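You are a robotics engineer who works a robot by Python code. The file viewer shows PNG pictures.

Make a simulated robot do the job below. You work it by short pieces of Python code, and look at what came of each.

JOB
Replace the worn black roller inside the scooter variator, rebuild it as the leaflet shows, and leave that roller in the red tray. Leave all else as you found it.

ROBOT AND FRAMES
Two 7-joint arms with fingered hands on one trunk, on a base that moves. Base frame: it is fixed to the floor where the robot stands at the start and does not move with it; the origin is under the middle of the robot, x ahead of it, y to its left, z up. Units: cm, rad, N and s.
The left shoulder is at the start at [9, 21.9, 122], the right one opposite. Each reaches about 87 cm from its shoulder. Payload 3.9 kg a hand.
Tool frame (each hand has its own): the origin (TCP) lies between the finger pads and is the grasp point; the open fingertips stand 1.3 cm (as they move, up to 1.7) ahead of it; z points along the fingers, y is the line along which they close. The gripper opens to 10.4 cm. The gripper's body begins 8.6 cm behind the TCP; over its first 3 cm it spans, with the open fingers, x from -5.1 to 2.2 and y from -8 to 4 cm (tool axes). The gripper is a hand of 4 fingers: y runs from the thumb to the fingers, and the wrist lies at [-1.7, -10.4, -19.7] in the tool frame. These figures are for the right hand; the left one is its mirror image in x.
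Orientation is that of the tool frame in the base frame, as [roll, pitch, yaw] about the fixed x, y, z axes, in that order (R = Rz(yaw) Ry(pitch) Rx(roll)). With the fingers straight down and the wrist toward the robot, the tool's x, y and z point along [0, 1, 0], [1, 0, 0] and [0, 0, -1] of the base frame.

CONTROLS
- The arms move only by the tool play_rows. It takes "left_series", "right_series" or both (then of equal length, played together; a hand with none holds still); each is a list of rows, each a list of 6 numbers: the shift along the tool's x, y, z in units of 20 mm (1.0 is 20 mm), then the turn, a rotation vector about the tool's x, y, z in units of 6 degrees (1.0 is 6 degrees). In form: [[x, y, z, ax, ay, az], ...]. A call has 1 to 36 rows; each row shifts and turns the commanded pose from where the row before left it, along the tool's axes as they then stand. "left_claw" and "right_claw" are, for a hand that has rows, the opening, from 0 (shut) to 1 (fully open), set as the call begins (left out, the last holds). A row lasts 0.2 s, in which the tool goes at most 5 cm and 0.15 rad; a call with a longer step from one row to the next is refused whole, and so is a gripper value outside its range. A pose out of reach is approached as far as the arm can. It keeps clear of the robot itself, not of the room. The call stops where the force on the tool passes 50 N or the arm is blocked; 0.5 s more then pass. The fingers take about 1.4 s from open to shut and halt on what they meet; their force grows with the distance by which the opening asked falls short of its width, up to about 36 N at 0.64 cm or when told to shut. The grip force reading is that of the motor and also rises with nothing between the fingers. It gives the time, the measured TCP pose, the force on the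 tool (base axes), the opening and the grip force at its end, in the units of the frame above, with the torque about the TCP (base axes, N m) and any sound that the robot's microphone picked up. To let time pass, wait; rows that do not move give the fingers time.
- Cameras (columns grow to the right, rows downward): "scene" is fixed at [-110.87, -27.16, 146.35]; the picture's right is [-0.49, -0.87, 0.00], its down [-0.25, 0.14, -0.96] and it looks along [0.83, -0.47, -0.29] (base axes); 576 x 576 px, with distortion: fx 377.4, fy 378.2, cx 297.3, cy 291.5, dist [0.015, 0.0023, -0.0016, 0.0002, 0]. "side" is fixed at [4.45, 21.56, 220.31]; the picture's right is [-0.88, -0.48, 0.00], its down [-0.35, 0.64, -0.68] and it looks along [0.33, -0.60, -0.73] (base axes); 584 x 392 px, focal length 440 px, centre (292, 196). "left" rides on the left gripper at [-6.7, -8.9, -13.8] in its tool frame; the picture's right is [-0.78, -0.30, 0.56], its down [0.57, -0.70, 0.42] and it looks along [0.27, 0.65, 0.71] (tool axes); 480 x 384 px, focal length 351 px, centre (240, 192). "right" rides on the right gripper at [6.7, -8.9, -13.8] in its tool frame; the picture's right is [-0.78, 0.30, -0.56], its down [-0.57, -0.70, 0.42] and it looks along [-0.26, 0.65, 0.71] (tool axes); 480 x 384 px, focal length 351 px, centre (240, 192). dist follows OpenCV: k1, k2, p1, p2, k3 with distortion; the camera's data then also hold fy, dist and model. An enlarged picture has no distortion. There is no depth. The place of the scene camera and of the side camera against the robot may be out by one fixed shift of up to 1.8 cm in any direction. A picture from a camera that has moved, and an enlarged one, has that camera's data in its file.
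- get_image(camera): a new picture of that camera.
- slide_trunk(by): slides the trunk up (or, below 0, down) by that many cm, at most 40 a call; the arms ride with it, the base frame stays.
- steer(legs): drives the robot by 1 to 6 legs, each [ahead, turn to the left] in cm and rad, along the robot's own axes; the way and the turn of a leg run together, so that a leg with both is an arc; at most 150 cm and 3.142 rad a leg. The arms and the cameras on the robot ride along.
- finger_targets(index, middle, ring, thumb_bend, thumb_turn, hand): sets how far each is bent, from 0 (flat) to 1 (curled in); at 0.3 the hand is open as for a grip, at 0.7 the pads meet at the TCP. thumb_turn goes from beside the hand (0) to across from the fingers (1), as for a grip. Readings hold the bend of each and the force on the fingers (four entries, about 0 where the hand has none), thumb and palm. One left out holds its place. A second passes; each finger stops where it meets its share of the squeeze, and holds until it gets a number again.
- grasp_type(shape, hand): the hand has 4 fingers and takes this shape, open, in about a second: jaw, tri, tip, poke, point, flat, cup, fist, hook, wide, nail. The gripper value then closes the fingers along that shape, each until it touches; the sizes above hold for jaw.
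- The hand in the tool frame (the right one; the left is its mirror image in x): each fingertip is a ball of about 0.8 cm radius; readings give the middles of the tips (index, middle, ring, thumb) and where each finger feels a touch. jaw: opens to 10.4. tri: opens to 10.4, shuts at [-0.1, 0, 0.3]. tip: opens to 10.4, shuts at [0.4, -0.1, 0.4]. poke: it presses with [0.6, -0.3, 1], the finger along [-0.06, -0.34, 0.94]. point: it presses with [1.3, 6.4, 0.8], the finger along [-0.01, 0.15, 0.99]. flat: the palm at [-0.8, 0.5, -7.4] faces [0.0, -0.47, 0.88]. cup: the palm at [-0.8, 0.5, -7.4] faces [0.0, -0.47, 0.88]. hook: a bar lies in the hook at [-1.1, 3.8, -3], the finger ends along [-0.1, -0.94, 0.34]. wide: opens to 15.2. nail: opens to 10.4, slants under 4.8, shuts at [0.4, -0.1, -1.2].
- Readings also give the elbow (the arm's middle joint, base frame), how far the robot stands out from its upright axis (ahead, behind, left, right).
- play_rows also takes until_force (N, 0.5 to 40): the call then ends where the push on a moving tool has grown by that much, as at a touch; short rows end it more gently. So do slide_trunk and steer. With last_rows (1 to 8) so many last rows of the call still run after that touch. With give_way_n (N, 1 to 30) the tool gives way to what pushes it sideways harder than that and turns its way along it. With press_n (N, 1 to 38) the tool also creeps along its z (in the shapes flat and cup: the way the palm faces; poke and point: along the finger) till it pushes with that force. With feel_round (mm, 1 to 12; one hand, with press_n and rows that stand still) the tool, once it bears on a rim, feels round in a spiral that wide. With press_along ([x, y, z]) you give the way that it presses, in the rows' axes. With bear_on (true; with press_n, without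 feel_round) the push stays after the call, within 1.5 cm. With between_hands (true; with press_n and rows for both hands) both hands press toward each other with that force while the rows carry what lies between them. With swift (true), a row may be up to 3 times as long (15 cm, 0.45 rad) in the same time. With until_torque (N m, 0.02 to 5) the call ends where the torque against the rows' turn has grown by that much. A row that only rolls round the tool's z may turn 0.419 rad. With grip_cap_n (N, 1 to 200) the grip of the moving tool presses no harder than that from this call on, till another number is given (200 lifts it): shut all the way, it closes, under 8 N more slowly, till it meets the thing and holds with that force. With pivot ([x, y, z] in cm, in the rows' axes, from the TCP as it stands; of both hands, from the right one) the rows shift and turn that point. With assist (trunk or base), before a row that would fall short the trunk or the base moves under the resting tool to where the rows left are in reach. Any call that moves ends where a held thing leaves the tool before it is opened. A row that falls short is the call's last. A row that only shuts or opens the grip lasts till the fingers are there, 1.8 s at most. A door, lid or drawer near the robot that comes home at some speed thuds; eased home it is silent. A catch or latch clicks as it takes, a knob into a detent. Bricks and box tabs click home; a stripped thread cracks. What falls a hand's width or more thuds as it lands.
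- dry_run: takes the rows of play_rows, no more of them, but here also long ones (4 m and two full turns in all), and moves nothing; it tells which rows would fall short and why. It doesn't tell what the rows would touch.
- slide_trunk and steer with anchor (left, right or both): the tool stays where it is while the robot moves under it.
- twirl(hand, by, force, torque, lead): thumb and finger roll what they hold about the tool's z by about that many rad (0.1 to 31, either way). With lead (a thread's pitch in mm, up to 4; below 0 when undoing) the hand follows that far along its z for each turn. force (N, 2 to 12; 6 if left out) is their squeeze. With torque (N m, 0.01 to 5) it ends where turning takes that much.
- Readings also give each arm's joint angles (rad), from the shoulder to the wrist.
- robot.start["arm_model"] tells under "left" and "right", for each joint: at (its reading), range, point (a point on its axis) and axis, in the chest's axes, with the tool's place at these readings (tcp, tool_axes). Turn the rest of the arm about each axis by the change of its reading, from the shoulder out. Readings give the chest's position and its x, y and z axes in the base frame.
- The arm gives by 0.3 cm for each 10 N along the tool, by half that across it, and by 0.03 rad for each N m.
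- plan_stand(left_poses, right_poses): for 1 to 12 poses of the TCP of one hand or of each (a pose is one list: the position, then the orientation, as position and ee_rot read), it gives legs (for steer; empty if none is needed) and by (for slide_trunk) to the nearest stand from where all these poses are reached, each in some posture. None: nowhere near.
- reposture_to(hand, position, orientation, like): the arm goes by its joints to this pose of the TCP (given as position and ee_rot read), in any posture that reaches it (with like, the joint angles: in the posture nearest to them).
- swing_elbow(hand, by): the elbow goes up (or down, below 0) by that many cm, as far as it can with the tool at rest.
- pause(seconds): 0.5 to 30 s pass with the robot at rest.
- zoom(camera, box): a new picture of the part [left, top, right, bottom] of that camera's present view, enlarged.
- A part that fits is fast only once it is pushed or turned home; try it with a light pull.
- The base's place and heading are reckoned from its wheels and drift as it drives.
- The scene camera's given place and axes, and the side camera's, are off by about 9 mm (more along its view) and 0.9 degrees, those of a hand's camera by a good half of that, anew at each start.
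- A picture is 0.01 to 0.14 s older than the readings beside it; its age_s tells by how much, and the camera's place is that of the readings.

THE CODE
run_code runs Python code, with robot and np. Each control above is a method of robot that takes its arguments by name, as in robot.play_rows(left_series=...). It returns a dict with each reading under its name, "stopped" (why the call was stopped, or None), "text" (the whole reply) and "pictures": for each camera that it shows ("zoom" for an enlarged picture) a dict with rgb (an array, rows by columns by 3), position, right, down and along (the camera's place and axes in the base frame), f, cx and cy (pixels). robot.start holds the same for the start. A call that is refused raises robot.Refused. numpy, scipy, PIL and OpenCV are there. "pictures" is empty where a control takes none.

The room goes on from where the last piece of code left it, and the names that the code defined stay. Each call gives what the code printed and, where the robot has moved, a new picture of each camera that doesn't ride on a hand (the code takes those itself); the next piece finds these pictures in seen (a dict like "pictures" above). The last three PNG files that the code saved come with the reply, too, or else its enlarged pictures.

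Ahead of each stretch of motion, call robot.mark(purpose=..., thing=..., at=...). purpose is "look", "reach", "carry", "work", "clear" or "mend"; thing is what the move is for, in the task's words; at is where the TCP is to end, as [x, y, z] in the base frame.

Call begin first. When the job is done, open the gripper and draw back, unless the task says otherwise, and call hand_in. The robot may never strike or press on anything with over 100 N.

Request:
begin()

```text
The code runs in /workdir/runs/start0.
time: 0.0
left_position: [52.22, 5.97, 109.81]
left_ee_rot: [-3.141, 0.002, 1.571]
left_contact_force: [-0.6, -0.2, 0.3]
left_moment: [0.0, 0.0, 0.0]
left_grip_width: 10.35
left_grasp_force: 0.0
left_shape: jaw
left_bend: [0.3, 0.3, 0.3, 0.3, 0.98]
left_finger forces: [0.1, 0.0, 0.0, 0.0, 0.0, 0.0]
left_fingertips: [[-1.23, 5.87, 0.29], [1.06, 6.02, 0.42], [3.6, 5.99, 0.03], [0.04, -6.05, 0.1]]
left_joint angles: [1.274, 1.054, -1.03, 2.288, 1.007, -1.597, 1.452]
left_elbow: [31.05, 40.57, 122.31]
right_position: [44.96, -34.61, 100.09]
right_ee_rot: [3.14, 0.001, 1.572]
right_contact_force: [-0.9, 0.5, -0.5]
right_moment: [0.01, -0.03, -0.01]
right_grip_width: 10.37
right_grasp_force: 0.1
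right_shape: jaw
right_bend: [0.3, 0.3, 0.3, 0.3, 0.98]
right_finger forces: [0.0, 0.1, 0.1, 0.0, 0.0, 0.0]
right_fingertips: [[1.25, 5.83, 0.32], [-1.06, 5.97, 0.46], [-3.51, 5.89, 0.01], [0.02, -5.95, 0.08]]
right_joint angles: [0.0, 2.545, -0.616, 2.382, 0.208, -0.091, 2.107]
right_elbow: [9.14, -39.97, 143.91]
trunk travel left (down, up): [-65.9, 28.1]
robot x, y, heading: [-0.45, 0.07, 0.003]
stands out: [59.9, 23.6, 47.2, 47.5]
chest position: [0.08, 0.05, 120.58]
chest axes: [[1.0, 0.0, -0.0002], [0.0, 1.0, 0.0001], [0.0002, -0.0001, 1.0]]
at 0 s; pictures: scene, side
```

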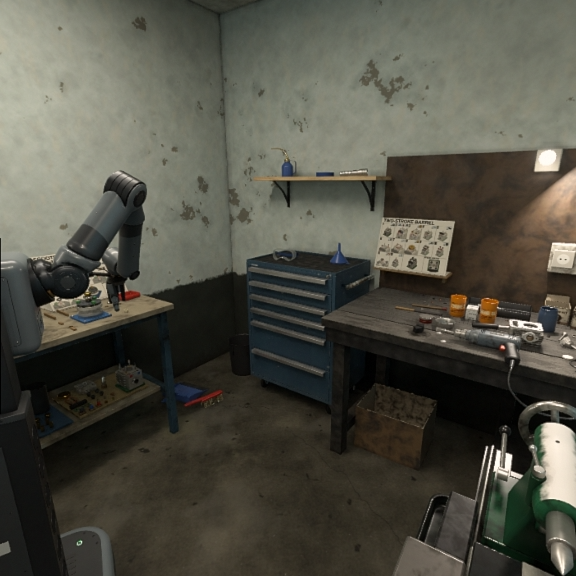

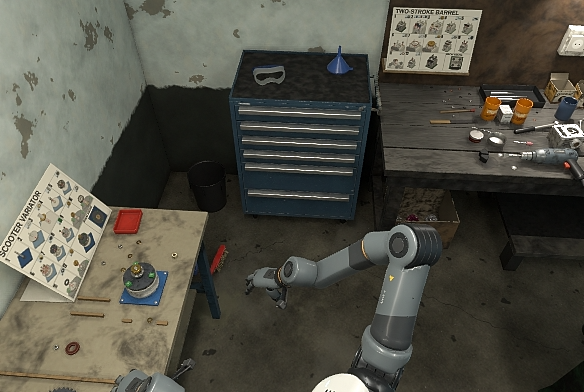

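```python
from PIL import Image
import os
print(robot.start.keys())
def sv(p,name,scale=1):
    im=Image.fromarray(p['rgb'])
    if scale!=1: im=im.resize((int(im.width*scale),int(im.height*scale)),Image.LANCZOS)
    im.save(name)
z1=robot.zoom(camera='side',box=[0,155,120,315]); print(z1['text'])
p=z1['pictures']['zoom']; print({k:(v if k!='rgb' else v.shape) for k,v in p.items()})
sv(p,'z1.png')
z2=robot.zoom(camera='side',box=[90,230,200,340]); sv(z2['pictures']['zoom'],'z2.png')
l=robot.get_image(camera='left');r=robot.get_image(camera='right')
print(l['text'])
Image.fromarray(np.hstack([l['pictures']['left']['rgb'],r['pictures']['right']['rgb']])).save('h.png')
```

```text
dict_keys(['stopped', 'text', 'time', 'left_position', 'left_ee_rot', 'left_contact_force', 'left_moment', 'left_grip_width', 'left_grasp_force', 'left_shape', 'left_bend', 'left_finger forces', 'left_fingertips', 'left_joint angles', 'left_elbow', 'right_position', 'right_ee_rot', 'right_contact_force', 'right_moment', 'right_grip_width', 'right_grasp_force', 'right_shape', 'right_bend', 'right_finger forces', 'right_fingertips', 'right_joint angles', 'right_elbow', 'trunk travel left (down, up)', 'robot x, y, heading', 'stands out', 'chest position', 'chest axes', 'pictures', 'arm_model'])
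2.45 times; it has an f, cx and cy of its own
{'position': array([  4.45,  21.56, 220.31]), 'right': array([-0.8759, -0.4825,  0.    ]), 'down': array([-0.3538,  0.6424, -0.6798]), 'along': array([ 0.328 , -0.5955, -0.7334]), 'f': 1076.7, 'cx': 715.4, 'cy': 100.4, 'age_s': 0.087, 'rgb': (392, 584, 3)}
taken
at 0 s; pictures: z1.png, z2.png, h.png
```

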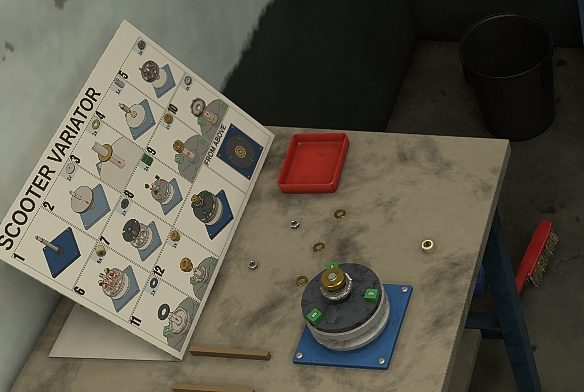

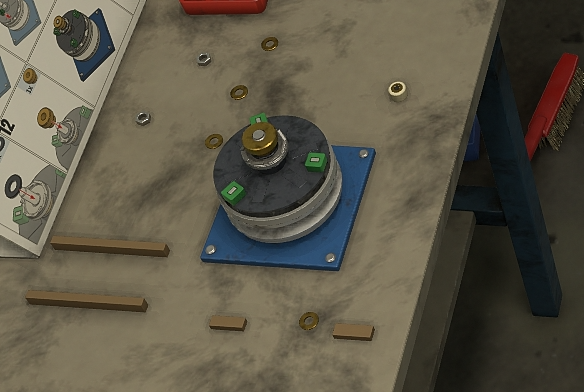

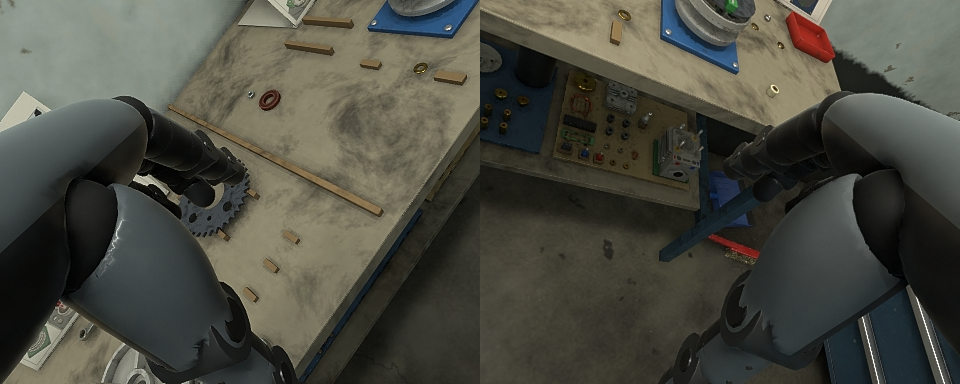

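```python
import cv2
def ray(p,u,v):
    d=p['right']*(u-p['cx'])/p['f']+p['down']*(v-p['cy'])/p['f']+p['along']
    return d/np.linalg.norm(d)
def proj(p,P):
    P=np.asarray(P,float)-p['position']
    z=P@p['along']
    return np.stack([p['cx']+p['f']*(P@p['right'])/z,p['cy']+p['f']*(P@p['down'])/z],-1)
def onz(p,u,v,z):
    d=ray(p,u,v); t=(z-p['position'][2])/d[2]; return p['position']+t*d
side0=robot.start['pictures']['side']
def mosaic(cam,box,mag=6,base=None):
    # mosaics zooms into picture with mag x
    base=base or robot.get_image(camera=cam)['pictures'][cam]
    H,W=base['rgb'].shape[:2]
    w,h=W/mag,H/mag
    l,t,r,b=box
    out=np.zeros((int((b-t)*mag),int((r-l)*mag),3),np.uint8)
    P=dict(position=base['position'],right=base['right'],down=base['down'],along=base['along'],f=base['f']*mag,cx=(base['cx']-l)*mag,cy=(base['cy']-t)*mag)
    y=t
    while y<b:
        x=l
        while x<r:
            x0=min(x,W-w);y0=min(y,H-h)
            z=robot.zoom(camera=cam,box=[x0,y0,x0+w,y0+h])['pictures']['zoom']
            s=P['f']/z['f']
            M=np.array([[s,0,P['cx']-s*z['cx']],[0,s,P['cy']-s*z['cy']]])
            wv=cv2.warpAffine(z['rgb'],M,out.shape[1::-1],flags=cv2.INTER_CUBIC)
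            m=cv2.warpAffine(np.ones(z['rgb'].shape[:2],np.uint8),M,out.shape[1::-1],flags=cv2.INTER_NEAREST)
            m=cv2.erode(m,np.ones((5,5),np.uint8))>0
            out[m]=wv[m]
            x+=w*0.95
        y+=h*0.93
    P['rgb']=out
    return P
M=mosaic('side',[0,155,120,310])
sv(M,'m.png')
print(M['rgb'].shape)
```

```text
(930, 720, 3)
at 0 s; pictures: m.png
```

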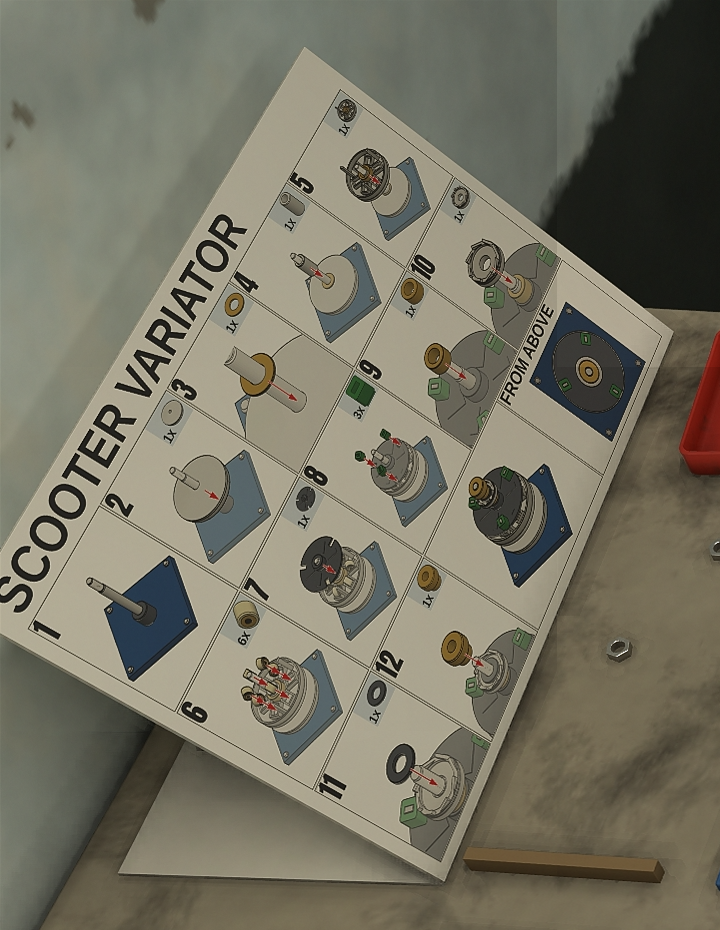

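```python
src=np.float32([[-38,612],[305,47],[673,330],[444,881]])
Wd,Hd=1500,1060
Hm=cv2.getPerspectiveTransform(src,np.float32([[0,0],[Wd,0],[Wd,Hd],[0,Hd]]))
Image.fromarray(cv2.warpPerspective(M['rgb'],Hm,(Wd,Hd),flags=cv2.INTER_CUBIC)).save('leaf.png')
V=mosaic('side',[60,195,220,392]); sv(V,'v.png')
S=robot.zoom(camera='scene',box=[50,255,146,351])['pictures']['zoom']; sv(S,'s.png',1.5)
```

```text
at 0 s; pictures: leaf.png, v.png, s.png
```

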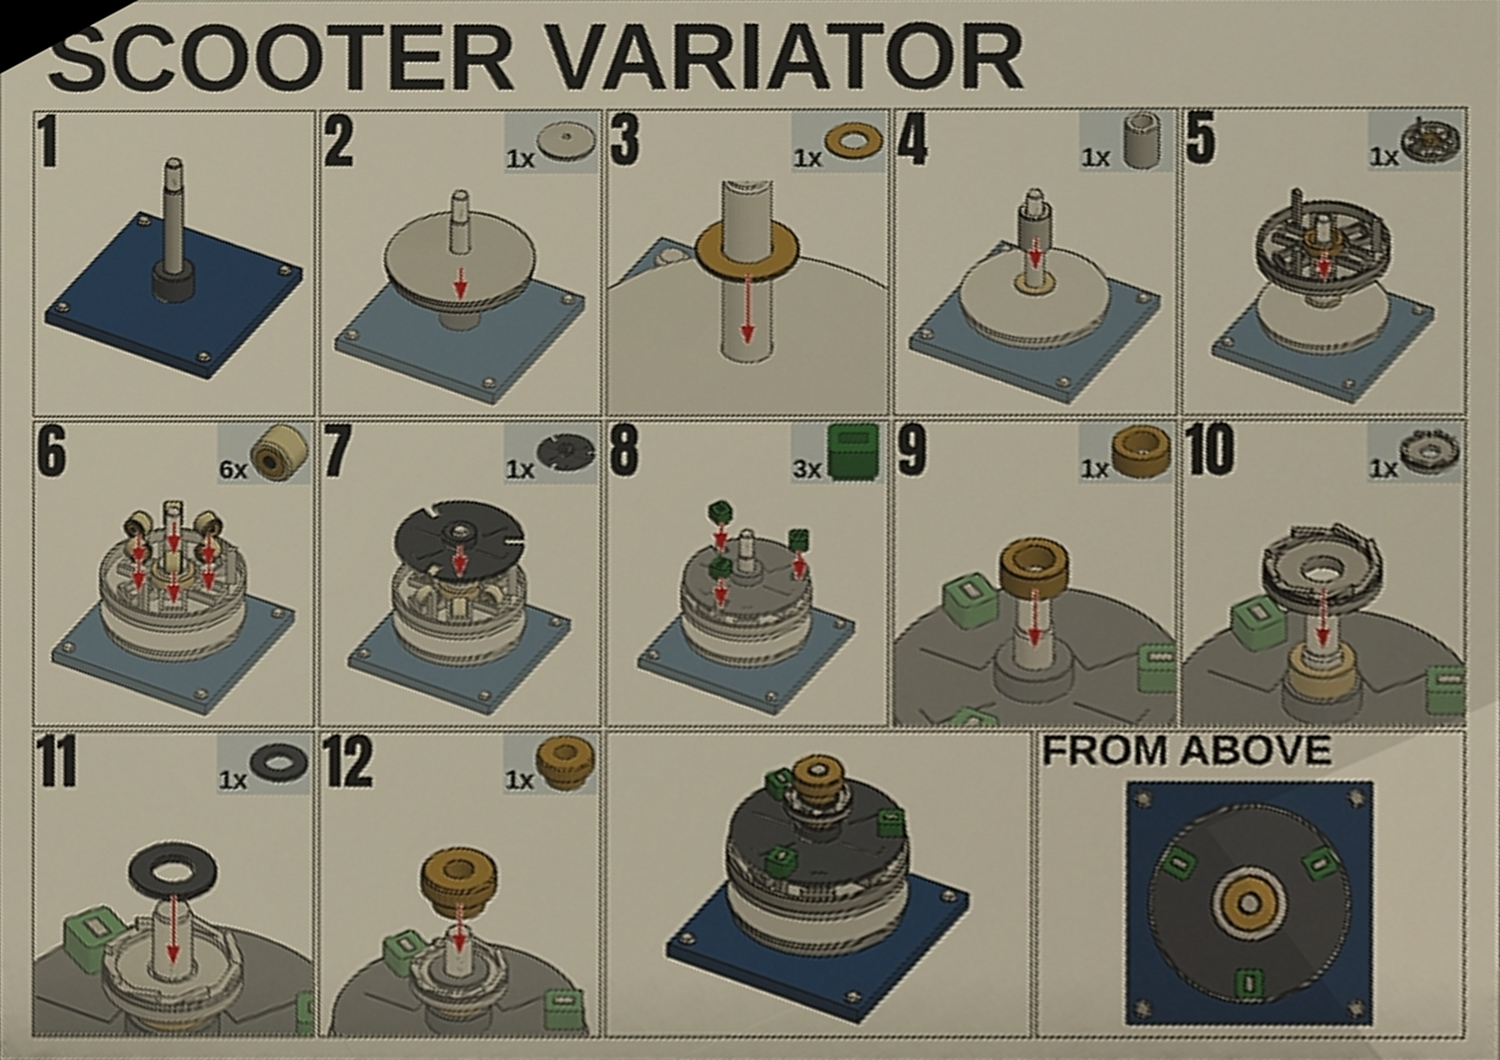

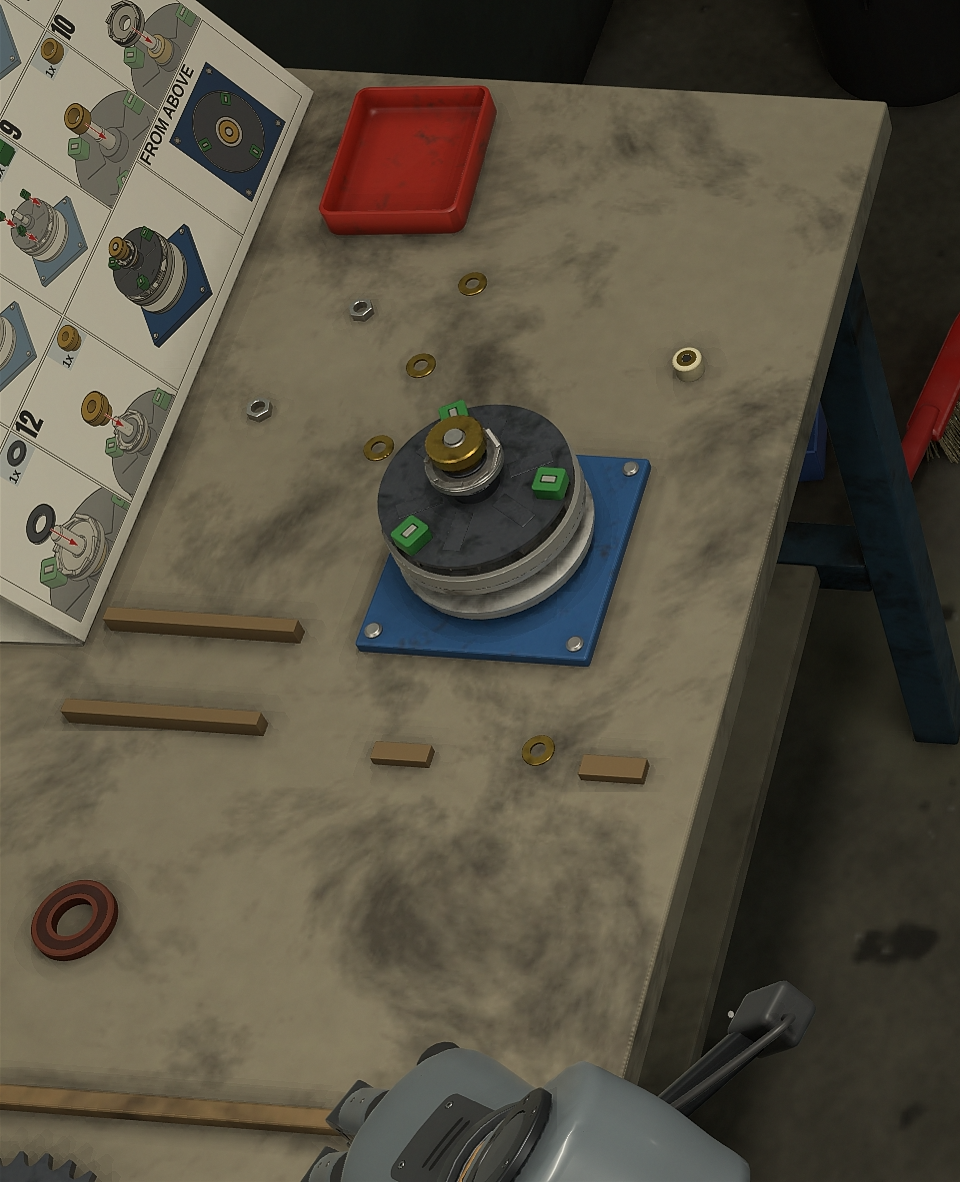

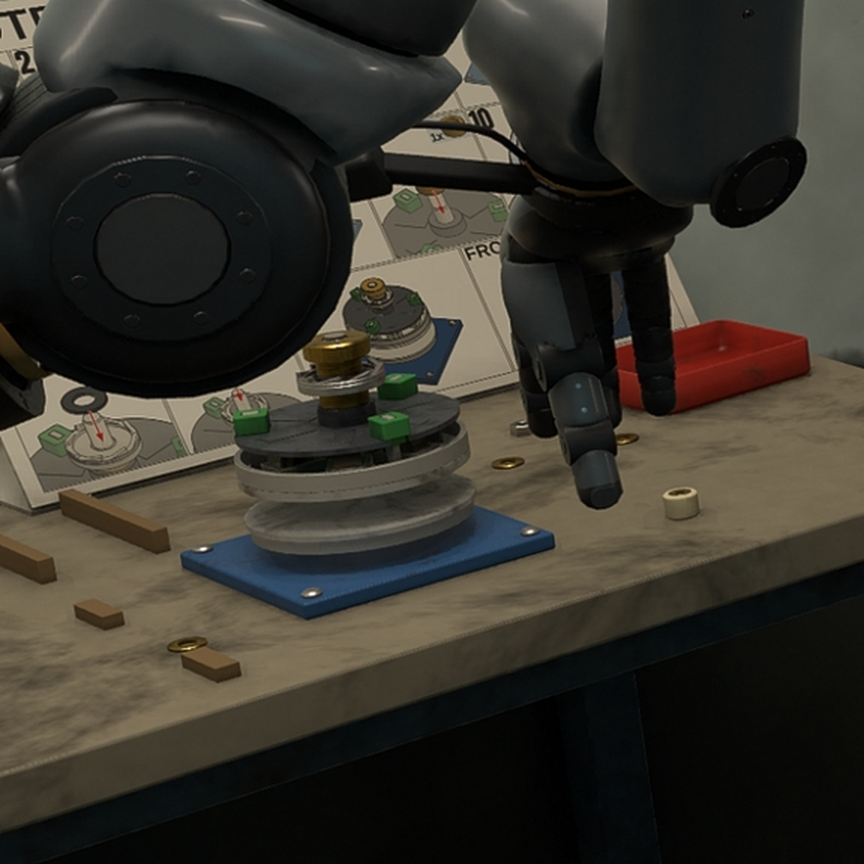

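```python
R0=mosaic('right',[100,0,370,120],mag=4); sv(R0,'r0.png')
L0=mosaic('left',[260,0,480,120],mag=5); sv(L0,'l0.png')
S2=robot.zoom(camera='scene',box=[68,284,116,332])['pictures']['zoom']; sv(S2,'s2.png',1.5)
for k,P in dict(R0=R0,L0=L0,S=S,S2=S2,V=V).items(): print(k,{a:b for a,b in P.items() if a!='rgb'})
print(robot.start['arm_model'])
```

```text
R0 {'position': array([ 36.09, -28.03, 113.87]), 'right': array([ 0.2959, -0.7762,  0.5567]), 'down': array([-0.7018, -0.5721, -0.4246]), 'along': array([ 0.6481, -0.265 , -0.7139]), 'f': 1403.2, 'cx': 560.0, 'cy': 768.0}
L0 {'position': array([ 43.42,  -0.86, 123.55]), 'right': array([-0.2964, -0.7767, -0.5558]), 'down': array([-0.7015,  0.5719, -0.4251]), 'along': array([ 0.648 ,  0.2638, -0.7145]), 'f': 1754.0, 'cx': -100.0, 'cy': 960.0}
S {'position': array([-110.87,  -27.16,  146.35]), 'right': array([-0.491 , -0.8712,  0.    ]), 'down': array([-0.2517,  0.1418, -0.9574]), 'along': array([ 0.834 , -0.4701, -0.2889]), 'f': 2274.8, 'cx': 1483.3, 'cy': 218.1, 'age_s': 0.094}
S2 {'position': array([-110.87,  -27.16,  146.35]), 'right': array([-0.491 , -0.8712,  0.    ]), 'down': array([-0.2517,  0.1418, -0.9574]), 'along': array([ 0.834 , -0.4701, -0.2889]), 'f': 4545.8, 'cx': 2749.9, 'cy': 88.5, 'age_s': 0.094}
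V {'position': array([  4.45,  21.56, 220.31]), 'right': array([-0.8759, -0.4825,  0.    ]), 'down': array([-0.3538,  0.6424, -0.6798]), 'along': array([ 0.328 , -0.5955, -0.7334]), 'f': 2637.0, 'cx': 1392.0, 'cy': 6.0}
{'left': {'at': [1.27444, 1.05453, -1.02992, 2.28795, 1.00705, -1.5975, 1.45229], 'range': [[-1.15192, 2.96706], [-0.40143, 2.56563], [-2.56563, 2.56563], [0.03491, 2.51327], [-2.86234, 2.86234], [-2.00713, 2.00713], [-3.00197, 3.00197]], 'point': [[6.98, 15.36, 0.01], [8.95, 21.88, 1.4], [14.99, 28.1, 1.39], [31.22, 40.56, 1.74], [35.03, 29.99, 2.98], [41.73, 7.72, 8.81], [45.04, 7.72, 4.42]], 'axis': [[0.0, -0.9554, -0.2955], [0.292, -0.2826, 0.9137], [-0.6968, -0.7172, 0.0009], [0.087, -0.0857, -0.9925], [-0.0785, 0.9926, -0.0926], [-0.7929, -0.1185, -0.5977], [-0.6019, 0.0, 0.7986]], 'slides': [False, False, False, False, False, False, False], 'tcp': [52.18, 6.04, -10.84], 'tool_axes': [[-0.0002, 1.0, -0.0002], [1.0, 0.0002, 0.0001], [0.0001, -0.0002, -1.0]]}, 'right': {'at': [0.00035, 2.54539, -0.61558, 2.3829, 0.207, -0.09163, 2.10679], 'range': [[-1.15192, 2.96706], [-0.40143, 2.56563], [-2.56563, 2.56563], [0.03491, 2.51327], [-2.86234, 2.86234], [-2.00713, 2.00713], [-3.00197, 3.00197]], 'point': [[6.98, -15.35, 0.01], [6.98, -22.3, 0.01], [6.98, -27.17, 7.19], [9.41, -39.96, 22.97], [17.3, -41.28, 14.99], [34.55, -36.31, -0.91], [37.86, -36.31, -5.3]], 'axis': [[0.0, -0.9553, 0.2956], [-1.0, -0.0001, -0.0005], [-0.0003, -0.5614, 0.8275], [0.5772, 0.6757, 0.4586], [0.562, 0.0788, -0.8234], [0.6866, 0.5106, 0.5175], [0.6019, 0.0001, -0.7986]], 'slides': [False, False, False, False, False, False, False], 'tcp': [45.0, -34.63, -20.56], 'tool_axes': [[-0.0001, 1.0, 0.0001], [1.0, 0.0001, 0.0001], [0.0001, 0.0001, -1.0]]}}
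at 0 s; pictures: r0.png, l0.png, s2.png
```

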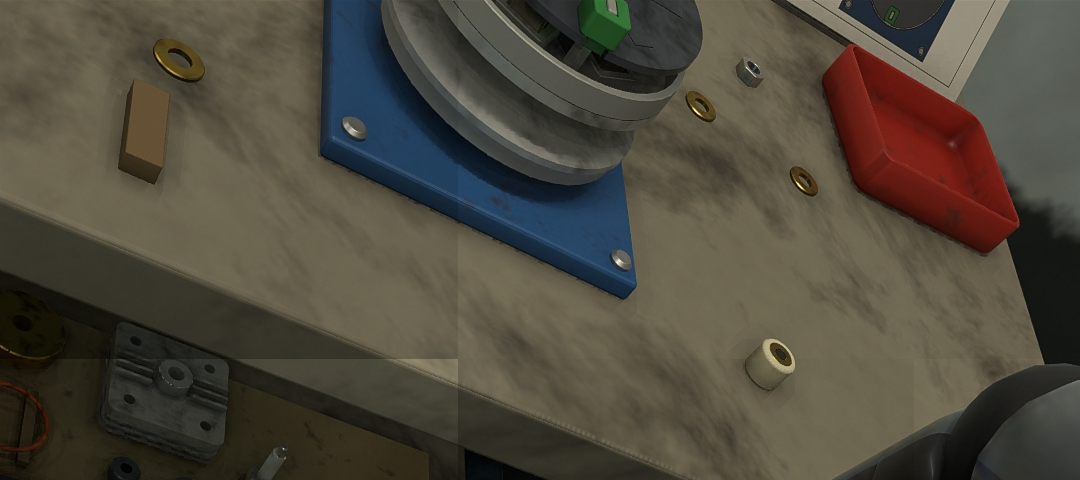

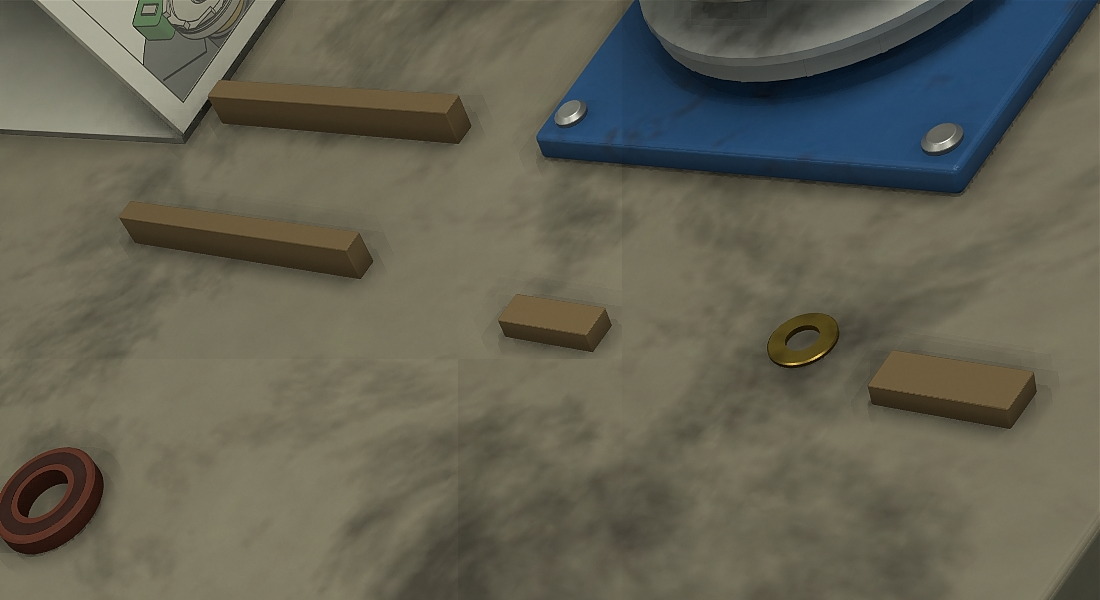

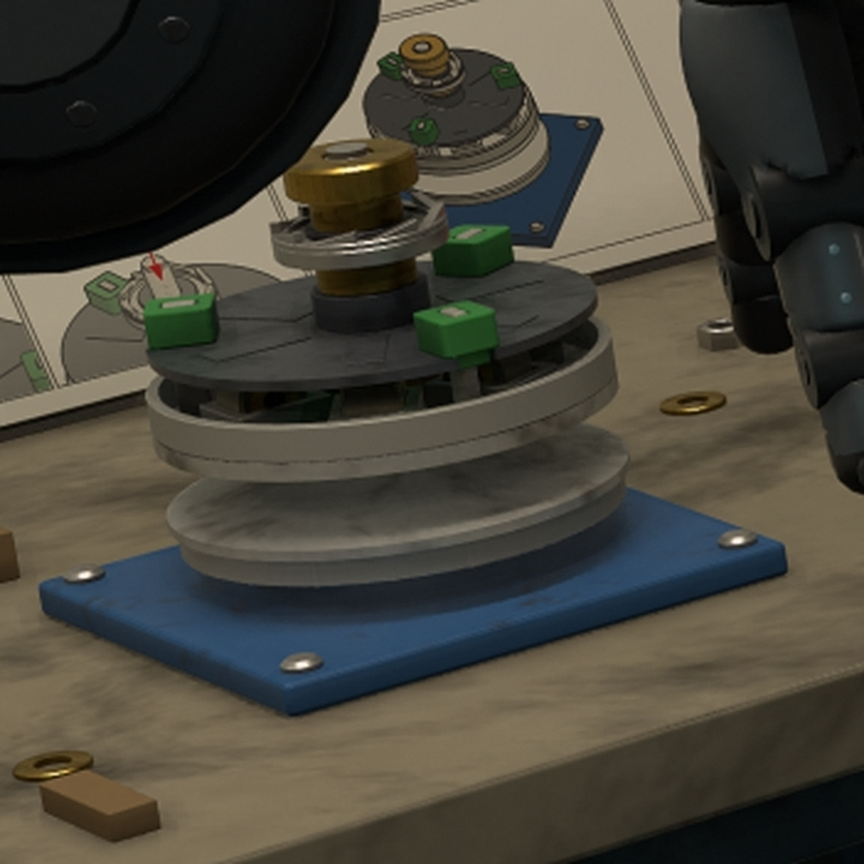

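```python
from scipy.optimize import least_squares
from scipy.spatial.transform import Rotation as Rot
def scaled(p,s):
    q=dict(p); q['f']=p['f']*s; q['cx']=p['cx']*s; q['cy']=p['cy']*s; return q
def tri(obs):
    A=np.zeros((3,3));b=np.zeros(3)
    for p,(u,v) in obs:
        d=ray(p,u,v);N=np.eye(3)-np.outer(d,d);A+=N;b+=N@p['position']
    X=np.linalg.solve(A,b)
    return X,[float(np.round(np.linalg.norm(np.cross(X-p['position'],ray(p,*uv))),2)) for p,uv in obs]
cams=dict(V=V,R0=R0,L0=L0,S=scaled(S,1.5),S2=scaled(S2,1.5))
pts=dict(A=dict(V=(574,644),R0=(354,127),L0=(942,137),S2=(301,662)),
 B=dict(V=(631,468),R0=(621,259),S2=(737,539)),
 C=dict(V=(373,630),L0=(571,112),S2=(83,573)),
 W0=dict(V=(538,750),R0=(179,60),L0=(803,339),S2=(53,765)),
 roller=dict(V=(687,358),R0=(779,354),S=(681,493)),
 W1=dict(V=(472,283),R0=(803,181),S=(625,438)),
 W2=dict(V=(420,365),R0=(700,106),S2=(693,402)),
 top=dict(V=(454,437),S2=(349,150)),
 g1=dict(V=(549,481),S2=(456,309),R0=(612,5)),
 g2=dict(V=(410,532),S2=(180,303)),
 g3=dict(V=(454,411),S2=(474,233)),
 seal=dict(V=(74,917),L0=(44,494)))
for k,o in pts.items(): print(k,tri([(cams[c],uv) for c,uv in o.items()]))
def adj(p,x):
    R=Rot.from_rotvec(x[3:]).as_matrix();q=dict(p)
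    q['position']=p['position']+x[:3]
    for k in('right','down','along'):q[k]=R@p[k]
    return q
grp=dict(V=0,R0=1,L0=2,S=3,S2=3); sig=np.array([[1.2]*3+[.012]*3,[.35]*3+[.006]*3,[.35]*3+[.006]*3,[1.2]*3+[.012]*3])
names=list(pts)
X0=np.concatenate([np.zeros(24)]+[tri([(cams[c],uv) for c,uv in pts[k].items()])[0] for k in names])
def res(x):
    c=x[:24].reshape(4,6);r=list((c/sig).ravel())
    for i,k in enumerate(names):
        for cn,uv in pts[k].items(): r+=list((proj(adj(cams[cn],c[grp[cn]]),x[24+3*i:27+3*i])-uv)/1.0)
    return np.array(r)
s=least_squares(res,X0);print(s.cost,np.round(s.x[:24].reshape(4,6),3))
for i,k in enumerate(names):print(k,np.round(s.x[24+3*i:27+3*i],2))
cadj=s.x[:24].reshape(4,6)
```

```text
A (array([ 82.59467008, -22.64051786,  82.79837701]), [0.55, 0.72, 0.87, 1.13])
B (array([ 88.33763967, -33.25462799,  82.44486338]), [0.73, 0.74, 1.13])
C (array([ 93.97035167, -17.90834429,  81.97321685]), [0.56, 0.83, 1.06])
W0 (array([ 80.60899717, -16.85915941,  81.65459474]), [0.51, 0.68, 0.86, 1.02])
roller (array([ 90.3960686 , -41.18667199,  82.71687923]), [0.76, 0.81, 1.23])
W1 (array([107.23263971, -39.61911362,  81.417325  ]), [0.82, 0.86, 1.31])
W2 (array([105.67308753, -33.11410563,  81.39045693]), [0.8, 0.81, 1.25])
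top (array([ 91.5826757 , -25.54566056,  93.34652621]), [0.79, 0.79])
g1 (array([ 86.99415831, -27.2314537 ,  90.4310476 ]), [0.57, 1.02, 0.75])
g2 (array([ 91.945709  , -20.97474171,  89.59622287]), [0.71, 0.71])
g3 (array([ 95.38994988, -28.24352267,  89.59314767]), [0.88, 0.88])
seal (array([97.5255679 ,  2.38235378, 80.30224333]), [0.03, 0.03])
11.118595987938948 [[ 5.26e-01 -8.39e-01 -1.52e+00 -3.00e-03  3.00e-03  7.00e-03]
 [-2.18e-01 -7.20e-02 -8.60e-02  3.00e-03  2.00e-03 -5.00e-03]
 [ 2.41e-01  1.24e-01  1.71e-01 -1.00e-03 -3.00e-03  6.00e-03]
 [-7.98e-01  2.34e-01  5.14e-01 -1.00e-02 -6.00e-03 -2.00e-03]]
A [ 82.14 -22.74  83.57]
B [ 87.05 -33.38  83.64]
C [ 92.82 -17.79  83.51]
W0 [ 80.09 -17.01  82.5 ]
roller [ 89.2  -41.23  83.86]
W1 [105.79 -39.71  82.56]
W2 [104.16 -33.27  82.57]
top [ 89.99 -25.58  95.05]
g1 [ 85.81 -27.47  91.46]
g2 [ 90.33 -21.12  91.34]
g3 [ 93.75 -28.24  91.34]
seal [94.46  2.57 83.4 ]
at 0 s; pictures: none, as the robot has not moved
```

```python
Va=adj(V,cadj[0]); sideA=adj(side0,cadj[0])
c0=np.array([90,-25.6,0]); ZB=82.4
e1=onz(Va,884,102,ZB); e2=onz(Va,627,1060,ZB); print(e1,e2)
t=(e1-e2);t/=np.linalg.norm(t); n=np.array([-t[1],t[0],0]); print(n,np.degrees(np.arctan2(n[1],n[0])))
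def bc(P): return np.round([(P-c0)@n,-(P-c0)@t,P[2]],1)
for k,(u,v,z) in dict(corner=(884,102,ZB),tray1=(320,210,ZB+2),tray2=(460,215,ZB+2),tray3=(490,87,ZB+2),tray4=(360,90,ZB+2),roller=(687,358,83.86),
  l1a=(107,612,ZB+1),l1b=(298,624,ZB+1),l2a=(64,704,ZB+1),l2b=(261,716,ZB+1),s1a=(374,748,ZB+.8),s1b=(431,750,ZB+.8),s2a=(582,762,ZB+.8),s2b=(646,764,ZB+.8),
  leafL=(84,642,ZB),leafR=(312,93,ZB),g1=(549,481,91.4),g2=(410,532,91.4),g3=(454,411,91.4),W0=(538,750,ZB),W3=(378,447,ZB),nut=(259,408,ZB),seal=(74,917,ZB+1)).items():
    P=onz(Va,u,v,z);print(k,np.round(P,1),bc(P))
AM=robot.start['arm_model']
def fk(hand,q,chest=np.zeros(3),Rc=np.eye(3),full=False):
    m=AM[hand];R=np.eye(3);p=np.zeros(3);ps=[];ax=[]
    for i in range(7):
        a=np.array(m['axis'][i]);a=a/np.linalg.norm(a);o=np.array(m['point'][i])
        ps.append(R@o+p);ax.append(R@a)
        Ri=Rot.from_rotvec(a*(q[i]-m['at'][i])).as_matrix()
        p=p+R@(o-Ri@o);R=R@Ri
    P=R@np.array(m['tcp'])+p;RR=R@np.array(m['tool_axes']).T
    if full:return chest+Rc@P,Rc@RR,chest+np.array(ps)@Rc.T,np.array(ax)@Rc.T
    return chest+Rc@P,Rc@RR
def Rz(a): return Rot.from_euler('z',a,degrees=True).as_matrix()
RD=np.array([[0,1,0],[1,0,0],[0,0,-1.]])
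def ik(hand,P,R,q0,it=60):
    rg=np.array(AM[hand]['range']);q=np.array(q0,float);mid=rg.mean(1);hw=(rg[:,1]-rg[:,0])/2
    for k in range(it):
        p,r,ps,ax=fk(hand,q,full=True)
        e=np.r_[(P-p)/30,Rot.from_matrix(R@r.T).as_rotvec()]
        J=np.vstack([np.cross(ax,p-ps).T/30,ax.T])
        Jp=J.T@np.linalg.inv(J@J.T+1e-3*np.eye(6))
        g=-((q-mid)/hw)**5/hw*0.3*(k<it-10)
        dq=Jp@e+(np.eye(7)-np.linalg.pinv(J)@J)@g
        q=np.clip(q+dq*min(1,.4/(np.abs(dq).max()+1e-9)),rg[:,0]+.03,rg[:,1]-.03)
    p,r,ps,ax=fk(hand,q,full=True)
    return q,np.linalg.norm(p-P)+30*np.linalg.norm(Rot.from_matrix(R@r.T).as_rotvec()),np.min(np.minimum(q-rg[:,0],rg[:,1]-q)),ps[3]
for hand,P in [('right',[55,-10,-28]),('right',[58,-10,-38]),('right',[52,-20,-38]),('left',[58,-10,-38]),('left',[58,-10,-28])]:
    q0,*_=ik(hand,np.array(P,float),RD,AM[hand]['at'],100)
    print(hand,P,np.round(q0,2))
    for sg in(1,-1):
        q=q0;o=[]
        for a in range(0,181,20):
            q,e,mg,el=ik(hand,np.array(P,float),Rz(sg*a)@RD,q,30);o.append(f"{sg*a}:{e:.1f}/{mg:.2f}")
        print('  ',' '.join(o))
```

```text
[ 92.12564617 -65.12245993  82.4       ] [64.43884054 -6.12307502 82.4       ]
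[0.90527697 0.42482185 0.        ] 25.139387370058852
corner [ 92.1 -65.1  82.4] [-14.9 -36.7  82.4]
tray1 [117.  -38.5  84.4] [ 19.  -23.1  84.4]
tray2 [108.9 -42.6  84.4] [  9.9 -23.4  84.4]
tray3 [114.8 -51.9  84.4] [ 11.3 -34.3  84.4]
tray4 [122.2 -47.4  84.4] [ 19.9 -33.4  84.4]
roller [ 89.2 -41.3  83.9] [ -7.4 -13.8  83.9]
l1a [107.  -11.2  83.4] [21.5  5.8 83.4]
l1b [ 96.9 -16.   83.4] [10.3  5.8 83.4]
l2a [104.6  -5.9  83.4] [21.6 11.6 83.4]
l2b [ 94.5 -10.8  83.4] [10.4 11.5 83.4]
s1a [ 87.7 -12.5  83.2] [ 3.5 12.9 83.2]
s1b [ 84.9 -13.9  83.2] [ 0.3 12.8 83.2]
s2a [ 77.1 -17.5  83.2] [-8.2 12.8 83.2]
s2b [ 73.9 -19.1  83.2] [-11.8  12.7  83.2]
leafL [107.4  -9.4  82.4] [22.7  7.3 82.4]
leafR [126.6 -46.6  82.4] [ 24.2 -34.5  82.4]
g1 [ 85.8 -27.4  91.4] [-4.6  0.2 91.4]
g2 [ 90.3 -21.1  91.4] [ 2.2  4.  91.4]
g3 [ 93.8 -28.3  91.4] [ 2.2 -4.1 91.4]
W0 [ 80.1 -17.1  82.4] [-5.3 11.9 82.4]
W3 [102.2 -27.5  82.4] [10.2 -6.9 82.4]
nut [110.6 -26.   82.4] [18.5 -9.2 82.4]
seal [94.5  2.6 83.4] [16.  23.6 83.4]
right [55, -10, -28] [-1.12  2.54  0.87  2.09  0.77 -0.75  1.94]
   0:17.9/0.03 20:14.3/0.03 40:13.2/0.03 60:16.6/0.03 80:21.5/0.03 100:27.6/0.03 120:33.5/0.03 140:38.6/0.03 160:42.5/0.03 180:45.1/0.03
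   0:17.9/0.03 -20:23.1/0.03 -40:28.8/0.03 -60:34.0/0.03 -80:38.4/0.03 -100:39.6/0.03 -120:37.6/0.03 -140:37.8/0.03 -160:39.7/0.03 -180:44.2/0.03
right [58, -10, -38] [-1.12  2.54  0.69  1.92  0.41 -0.61  2.34]
   0:36.7/0.03 20:34.9/0.03 40:27.4/0.03 60:48.0/0.03 80:39.9/0.03 100:44.7/0.03 120:49.3/0.03 140:53.3/0.03 160:56.3/0.03 180:58.1/0.03
   0:36.7/0.03 -20:40.2/0.03 -40:44.3/0.03 -60:48.2/0.03 -80:51.7/0.03 -100:50.9/0.03 -120:49.6/0.03 -140:49.6/0.03 -160:50.8/0.03 -180:52.5/0.03
right [52, -20, -38] [-1.12  2.54  0.5   2.01  0.14 -0.54  2.44]
   0:19.7/0.03 20:18.9/0.03 40:38.7/0.03 60:20.3/0.03 80:25.4/0.03 100:30.9/0.03 120:35.8/0.03 140:39.7/0.03 160:42.3/0.03 180:43.7/0.03
   0:19.7/0.03 -20:23.0/0.03 -40:27.1/0.03 -60:31.2/0.03 -80:34.8/0.03 -100:35.4/0.03 -120:34.8/0.03 -140:35.7/0.03 -160:37.5/0.03 -180:39.5/0.03
left [58, -10, -38] [ 1.07  0.32 -1.44  1.47  0.44 -1.28  1.58]
   0:0.0/0.71 20:0.0/0.51 40:0.0/0.36 60:0.0/0.28 80:7.4/0.03 100:6.0/0.03 120:9.2/0.03 140:17.1/0.08 160:24.3/0.03 180:32.3/0.03
   0:0.0/0.71 -20:0.0/0.82 -40:0.0/0.88 -60:0.0/0.91 -80:0.0/0.86 -100:0.0/0.71 -120:0.0/0.47 -140:3.7/0.41 -160:6.7/0.29 -180:8.5/0.18
left [58, -10, -28] [ 1.36  0.45 -1.5   1.67  0.73 -1.34  1.66]
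   0:0.0/0.67 20:0.0/0.48 40:0.0/0.37 60:0.0/0.32 80:0.0/0.24 100:1.5/0.05 120:5.8/0.03 140:13.5/0.03 160:23.5/0.03 180:37.7/0.03
   0:0.0/0.67 -20:0.0/0.79 -40:0.0/0.79 -60:0.0/0.86 -80:0.0/0.98 -100:0.0/0.85 -120:0.0/0.65 -140:0.2/0.32 -160:4.2/0.07 -180:6.4/0.05
at 0 s; pictures: none, as the robot has not moved
```

```python
last=dict(robot.start)
LOG=[]
def upd(r,show=True,hands=('right',)):
    for k,v in r.items():
        if k not in('pictures',): last[k]=v
    if show:
        print('t',r.get('time'),'stopped',r.get('stopped'))
        for h in hands:
            if h+'_position' in r:
                print(' ',h,r[h+'_position'],r[h+'_ee_rot'],'F',r[h+'_contact_force'],'M',r[h+'_moment'],'w',r[h+'_grip_width'],'g',r[h+'_grasp_force'],'ff',r[h+'_finger forces'])
    LOG.append(r.get('text'))
    return r
def pose(h): return np.array(last[h+'_position'],float),Rot.from_euler('xyz',last[h+'_ee_rot']).as_matrix()
def eul(R): return [float(a) for a in Rot.from_matrix(R).as_euler('xyz')]
def torows(seq):
    rows=[]
    for (P0,R0_),(P1,R1) in zip(seq[:-1],seq[1:]):
        rows.append([float(a) for a in np.r_[R0_.T@(P1-P0)/2.0,np.degrees(Rot.from_matrix(R0_.T@R1).as_rotvec())/6]])
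    return rows
from scipy.ndimage import gaussian_filter1d
def path(way,v=3.5,w=0.12,rnd=1.5,n=None,ease=True):
    # way: list of (P,R); flowing path through it, corners rounded by about rnd cm
    seg=[max(np.linalg.norm(b[0]-a[0])/v,np.linalg.norm(Rot.from_matrix(a[1].T@b[1]).as_rotvec())/w,1e-4) for a,b in zip(way[:-1],way[1:])]
    T=np.r_[0,np.cumsum(seg)];N=400;ts=np.linspace(0,T[-1],N)
    from scipy.spatial.transform import Slerp
    Ps=np.stack([np.interp(ts,T,[a[0][i] for a in way]) for i in range(3)],1)
    Rs=Slerp(T,Rot.from_matrix([a[1] for a in way]))
    if len(way)>2 and rnd>0:
        sg=min(rnd/v/T[-1]*N*0.6,N/8);k=int(4*sg)+1
        ext=np.vstack([2*Ps[0]-Ps[k:0:-1],Ps,2*Ps[-1]-Ps[-2:-k-2:-1]])
        Ps=gaussian_filter1d(ext,sg,axis=0)[k:k+N]
    if n is None: n=int(np.ceil(T[-1]*1.0))+(2 if ease else 0)
    n=max(1,min(n,36))
    wts=np.ones(n)
    if ease and n>=4: wts[[0,-1]]=0.35;wts[[1,-2]]=0.75
    elif ease and n==3: wts[[0,-1]]=0.6
    s=np.r_[0,np.cumsum(wts)]/wts.sum()*T[-1];s[-1]=T[-1];s=np.clip(s,0,T[-1])
    return [(np.array([np.interp(x,ts,Ps[:,i]) for i in range(3)]),Rs(x).as_matrix()) for x in s]
sc=robot.zoom(camera='scene',box=[0,380,196,576])['pictures']['zoom']
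for uv in [(112,545),(100,528),(60,533),(115,575)]:
    print(uv,[np.round(onz(robot.start['pictures']['scene'],*uv,z),0) for z in (20,30)])
P,R=pose('right')
way=[(P,R),(np.array([59,-8,103.]),RD),(np.array([59,-8,94.]),RD),(np.array([59,-8,94.]),Rz(60)@RD),(np.array([59,-8,94.]),Rz(120)@RD),(np.array([59,-8,94.]),Rz(0)@RD),(np.array([59,-8,94.]),Rz(-60)@RD),(np.array([74,-36,88.]),RD)]
print(robot.dry_run(right_series=torows(way))['text'])
```

```text
(112, 545) [array([ 12., -20.,  20.]), array([  2., -21.,  30.])]
(100, 528) [array([ 22., -17.,  20.]), array([ 11., -17.,  30.])]
(60, 533) [array([27., -4., 20.]), array([16., -5., 30.])]
(115, 575) [array([ -0., -20.,  20.]), array([ -9., -21.,  30.])]
right hand would fall short: row 6 (row 6: the arm would meet the other arm; short by 0.0 cm and 0.14 rad; another posture of the arm reaches the last pose; with assist the robot looks for a place from which the rows are in reach)
right fingertips at the last pose, as now bent (base frame): [[79.9, -34.9, 87.6], [80.0, -37.2, 87.5], [79.9, -39.6, 87.9], [68.0, -36.0, 87.8]]
at 0 s; pictures: scene, side, 038_zoom.png
```

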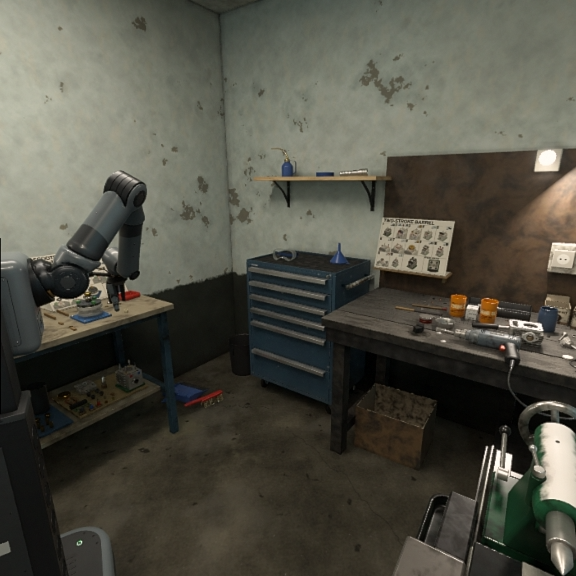

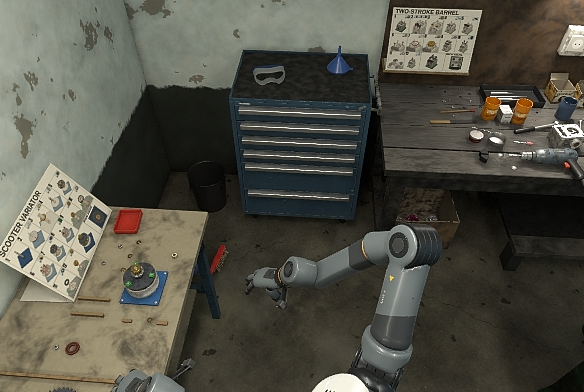

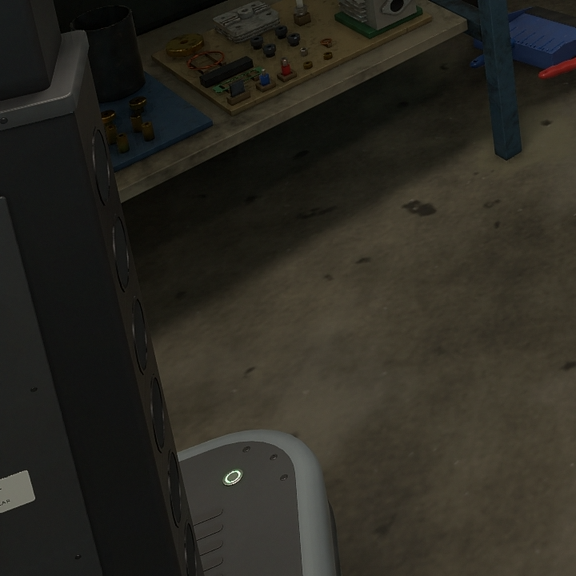

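```python
for k,(u,v,z) in dict(chestL=(243,214,5),chestR=(356,221,5),dbench=(381,172,88),dbench2=(584,185,88),brush=(213,272,0),leg=(216,318,0),bin=(207,205,0)).items(): print(k,np.round(onz(sideA,u,v,z)))
sc0=robot.start['pictures']['scene']
for k,(u,v,z) in dict(lathe=(500,430,100),lathe2=(430,500,85)).items(): print(k,np.round(onz(sc0,u,v,z)))
def drive(legs,s=(-0.45,0.07,0.003)):
    x,y,h=s;tr=[]
    for L,T in legs:
        for i in range(50):
            x+=L/50*np.cos(h+T/100);y+=L/50*np.sin(h+T/100);h+=T/50;tr.append((x,y,h))
    return np.array(tr)
H=np.radians(25.1);tgt=c0[:2]-Rz(25.1)[:2,:2]@[57,-7]
f=lambda p:[[6,p[0]],[p[1],0],[16,H-0.003-p[0]]]
s=least_squares(lambda p:drive(f(p))[-1,:2]-tgt,[-1,35]);legs=f(s.x);print(tgt,legs)
tr=drive(legs)
for x,y,h in tr[::15]:
    Rm=Rz(np.degrees(h))[:2,:2];o=np.array([x,y])
    cs=[o+Rm@c for c in([26,23],[26,-23])]
    print(np.round([x,y,h],2),'corner u',[bc(np.r_[c,0])[0] for c in cs],'R',np.round(o+Rm@[45,-35]),'L',bc(np.r_[o+Rm@[52,6],0]))
```

```text
chestL [ 121. -124.    5.]
chestR [  56. -154.    5.]
dbench [  38. -116.   88.]
dbench2 [ -39. -151.   88.]
brush [114. -81.   0.]
leg [ 95. -58.   0.]
bin [ 149. -122.    0.]
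lathe [-76. -91. 100.]
lathe2 [-72. -80.  85.]
[ 35.4131825 -43.4403855] [[6, np.float64(-1.119824771799318)], [np.float64(39.71914341784008), 0], [16, np.float64(1.5549024140498946)]]
[-0.33  0.07 -0.02] corner u [np.float64(-37.4), np.float64(-57.7)] R [ 44. -36.] L [-21.6  44.    0. ]
[ 1.43 -0.26 -0.36] corner u [np.float64(-34.8), np.float64(-67.6)] R [ 31. -49.] L [-28.7  27.7   0. ]
[ 2.98 -1.16 -0.69] corner u [np.float64(-36.5), np.float64(-78.1)] R [ 15. -57.] L [-40.8  14.6   0. ]
[ 4.15 -2.52 -1.03] corner u [np.float64(-42.3), np.float64(-88.1)] R [ -3. -59.] L [-56.5   6.3   0. ]
[  8.21 -10.79  -1.12] corner u [np.float64(-44.4), np.float64(-90.4)] R [ -4. -67.] L [-61.   -3.8   0. ]
[ 13.44 -21.5   -1.12] corner u [np.float64(-44.2), np.float64(-90.2)] R [  2. -77.] L [-60.8 -15.7   0. ]
[ 18.66 -32.21  -1.12] corner u [np.float64(-44.0), np.float64(-90.0)] R [  7. -88.] L [-60.6 -27.6   0. ]
[ 22.8  -40.27  -0.93] corner u [np.float64(-39.3), np.float64(-84.4)] R [ 22. -97.] L [-50.8 -34.5   0. ]
[ 26.44 -43.33  -0.46] corner u [np.float64(-30.9), np.float64(-67.0)] R [ 51. -95.] L [-28.1 -26.1   0. ]
[ 31.08 -44.41   0.  ] corner u [np.float64(-28.1), np.float64(-47.5)] R [ 76. -79.] L [-11.7  -8.5   0. ]
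at 0 s; pictures: none, as the robot has not moved
```

```python
robot.mark(purpose='reach',thing='scooter variator',at=[90.9,-55.9,100.1])
r=upd(robot.steer(legs=[[float(a),float(b)] for a,b in legs]),hands=('left','right'));print(r['text'])
def img(c): return robot.get_image(camera=c)['pictures'][c]
l=img('left');r_=img('right')
Image.fromarray(np.hstack([l['rgb'],r_['rgb']])).save('h.png')
```

```text
t 9.2 stopped None
  left [80.48, -16.98, 109.7] [-3.141, 0.0, 2.011] F [0.4, 0.5, -0.2] M [0.04, 0.05, -0.01] w 10.35 g 0.2 ff [0.0, 0.1, 0.0, 0.0, 0.0, 0.0]
  right [91.2, -56.87, 99.95] [3.141, 0.0, 2.01] F [0.6, -0.6, -0.2] M [0.03, 0.01, 0.0] w 10.37 g 0.0 ff [0.0, 0.1, 0.1, 0.0, 0.1, 0.0]
time: 9.2
left_position: [80.48, -16.98, 109.7]
left_ee_rot: [-3.141, 0.0, 2.011]
left_contact_force: [0.4, 0.5, -0.2]
left_moment: [0.04, 0.05, -0.01]
left_grip_width: 10.35
left_grasp_force: 0.2
left_shape: jaw
left_bend: [0.3, 0.3, 0.3, 0.3, 0.98]
left_finger forces: [0.0, 0.1, 0.0, 0.0, 0.0, 0.0]
left_fingertips: [[-1.23, 5.87, 0.29], [1.06, 6.02, 0.42], [3.6, 5.99, 0.03], [0.04, -6.05, 0.1]]
left_joint angles: [1.272, 1.054, -1.03, 2.288, 1.005, -1.599, 1.452]
left_elbow: [46.84, 5.52, 122.11]
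right_position: [91.2, -56.87, 99.95]
right_ee_rot: [3.141, 0.0, 2.01]
right_contact_force: [0.6, -0.6, -0.2]
right_moment: [0.03, 0.01, 0.0]
right_grip_width: 10.37
right_grasp_force: 0.0
right_shape: jaw
right_bend: [0.3, 0.3, 0.3, 0.3, 0.98]
right_finger forces: [0.0, 0.1, 0.1, 0.0, 0.1, 0.0]
right_fingertips: [[1.25, 5.83, 0.32], [-1.06, 5.97, 0.46], [-3.46, 6.06, -0.02], [0.02, -5.95, 0.08]]
right_joint angles: [0.0, 2.545, -0.616, 2.384, 0.209, -0.093, 2.103]
right_elbow: [61.68, -76.7, 143.48]
trunk travel left (down, up): [-65.9, 28.1]
robot x, y, heading: [36.12, -44.46, 0.443]
stands out: [59.9, 24.0, 47.1, 47.6]
chest position: [35.64, -44.63, 120.62]
chest axes: [[0.905, 0.4253, 0.0002], [-0.4253, 0.905, 0.0005], [0.0, -0.0006, 1.0]]
at 9 s; pictures: scene, side, h.png
```

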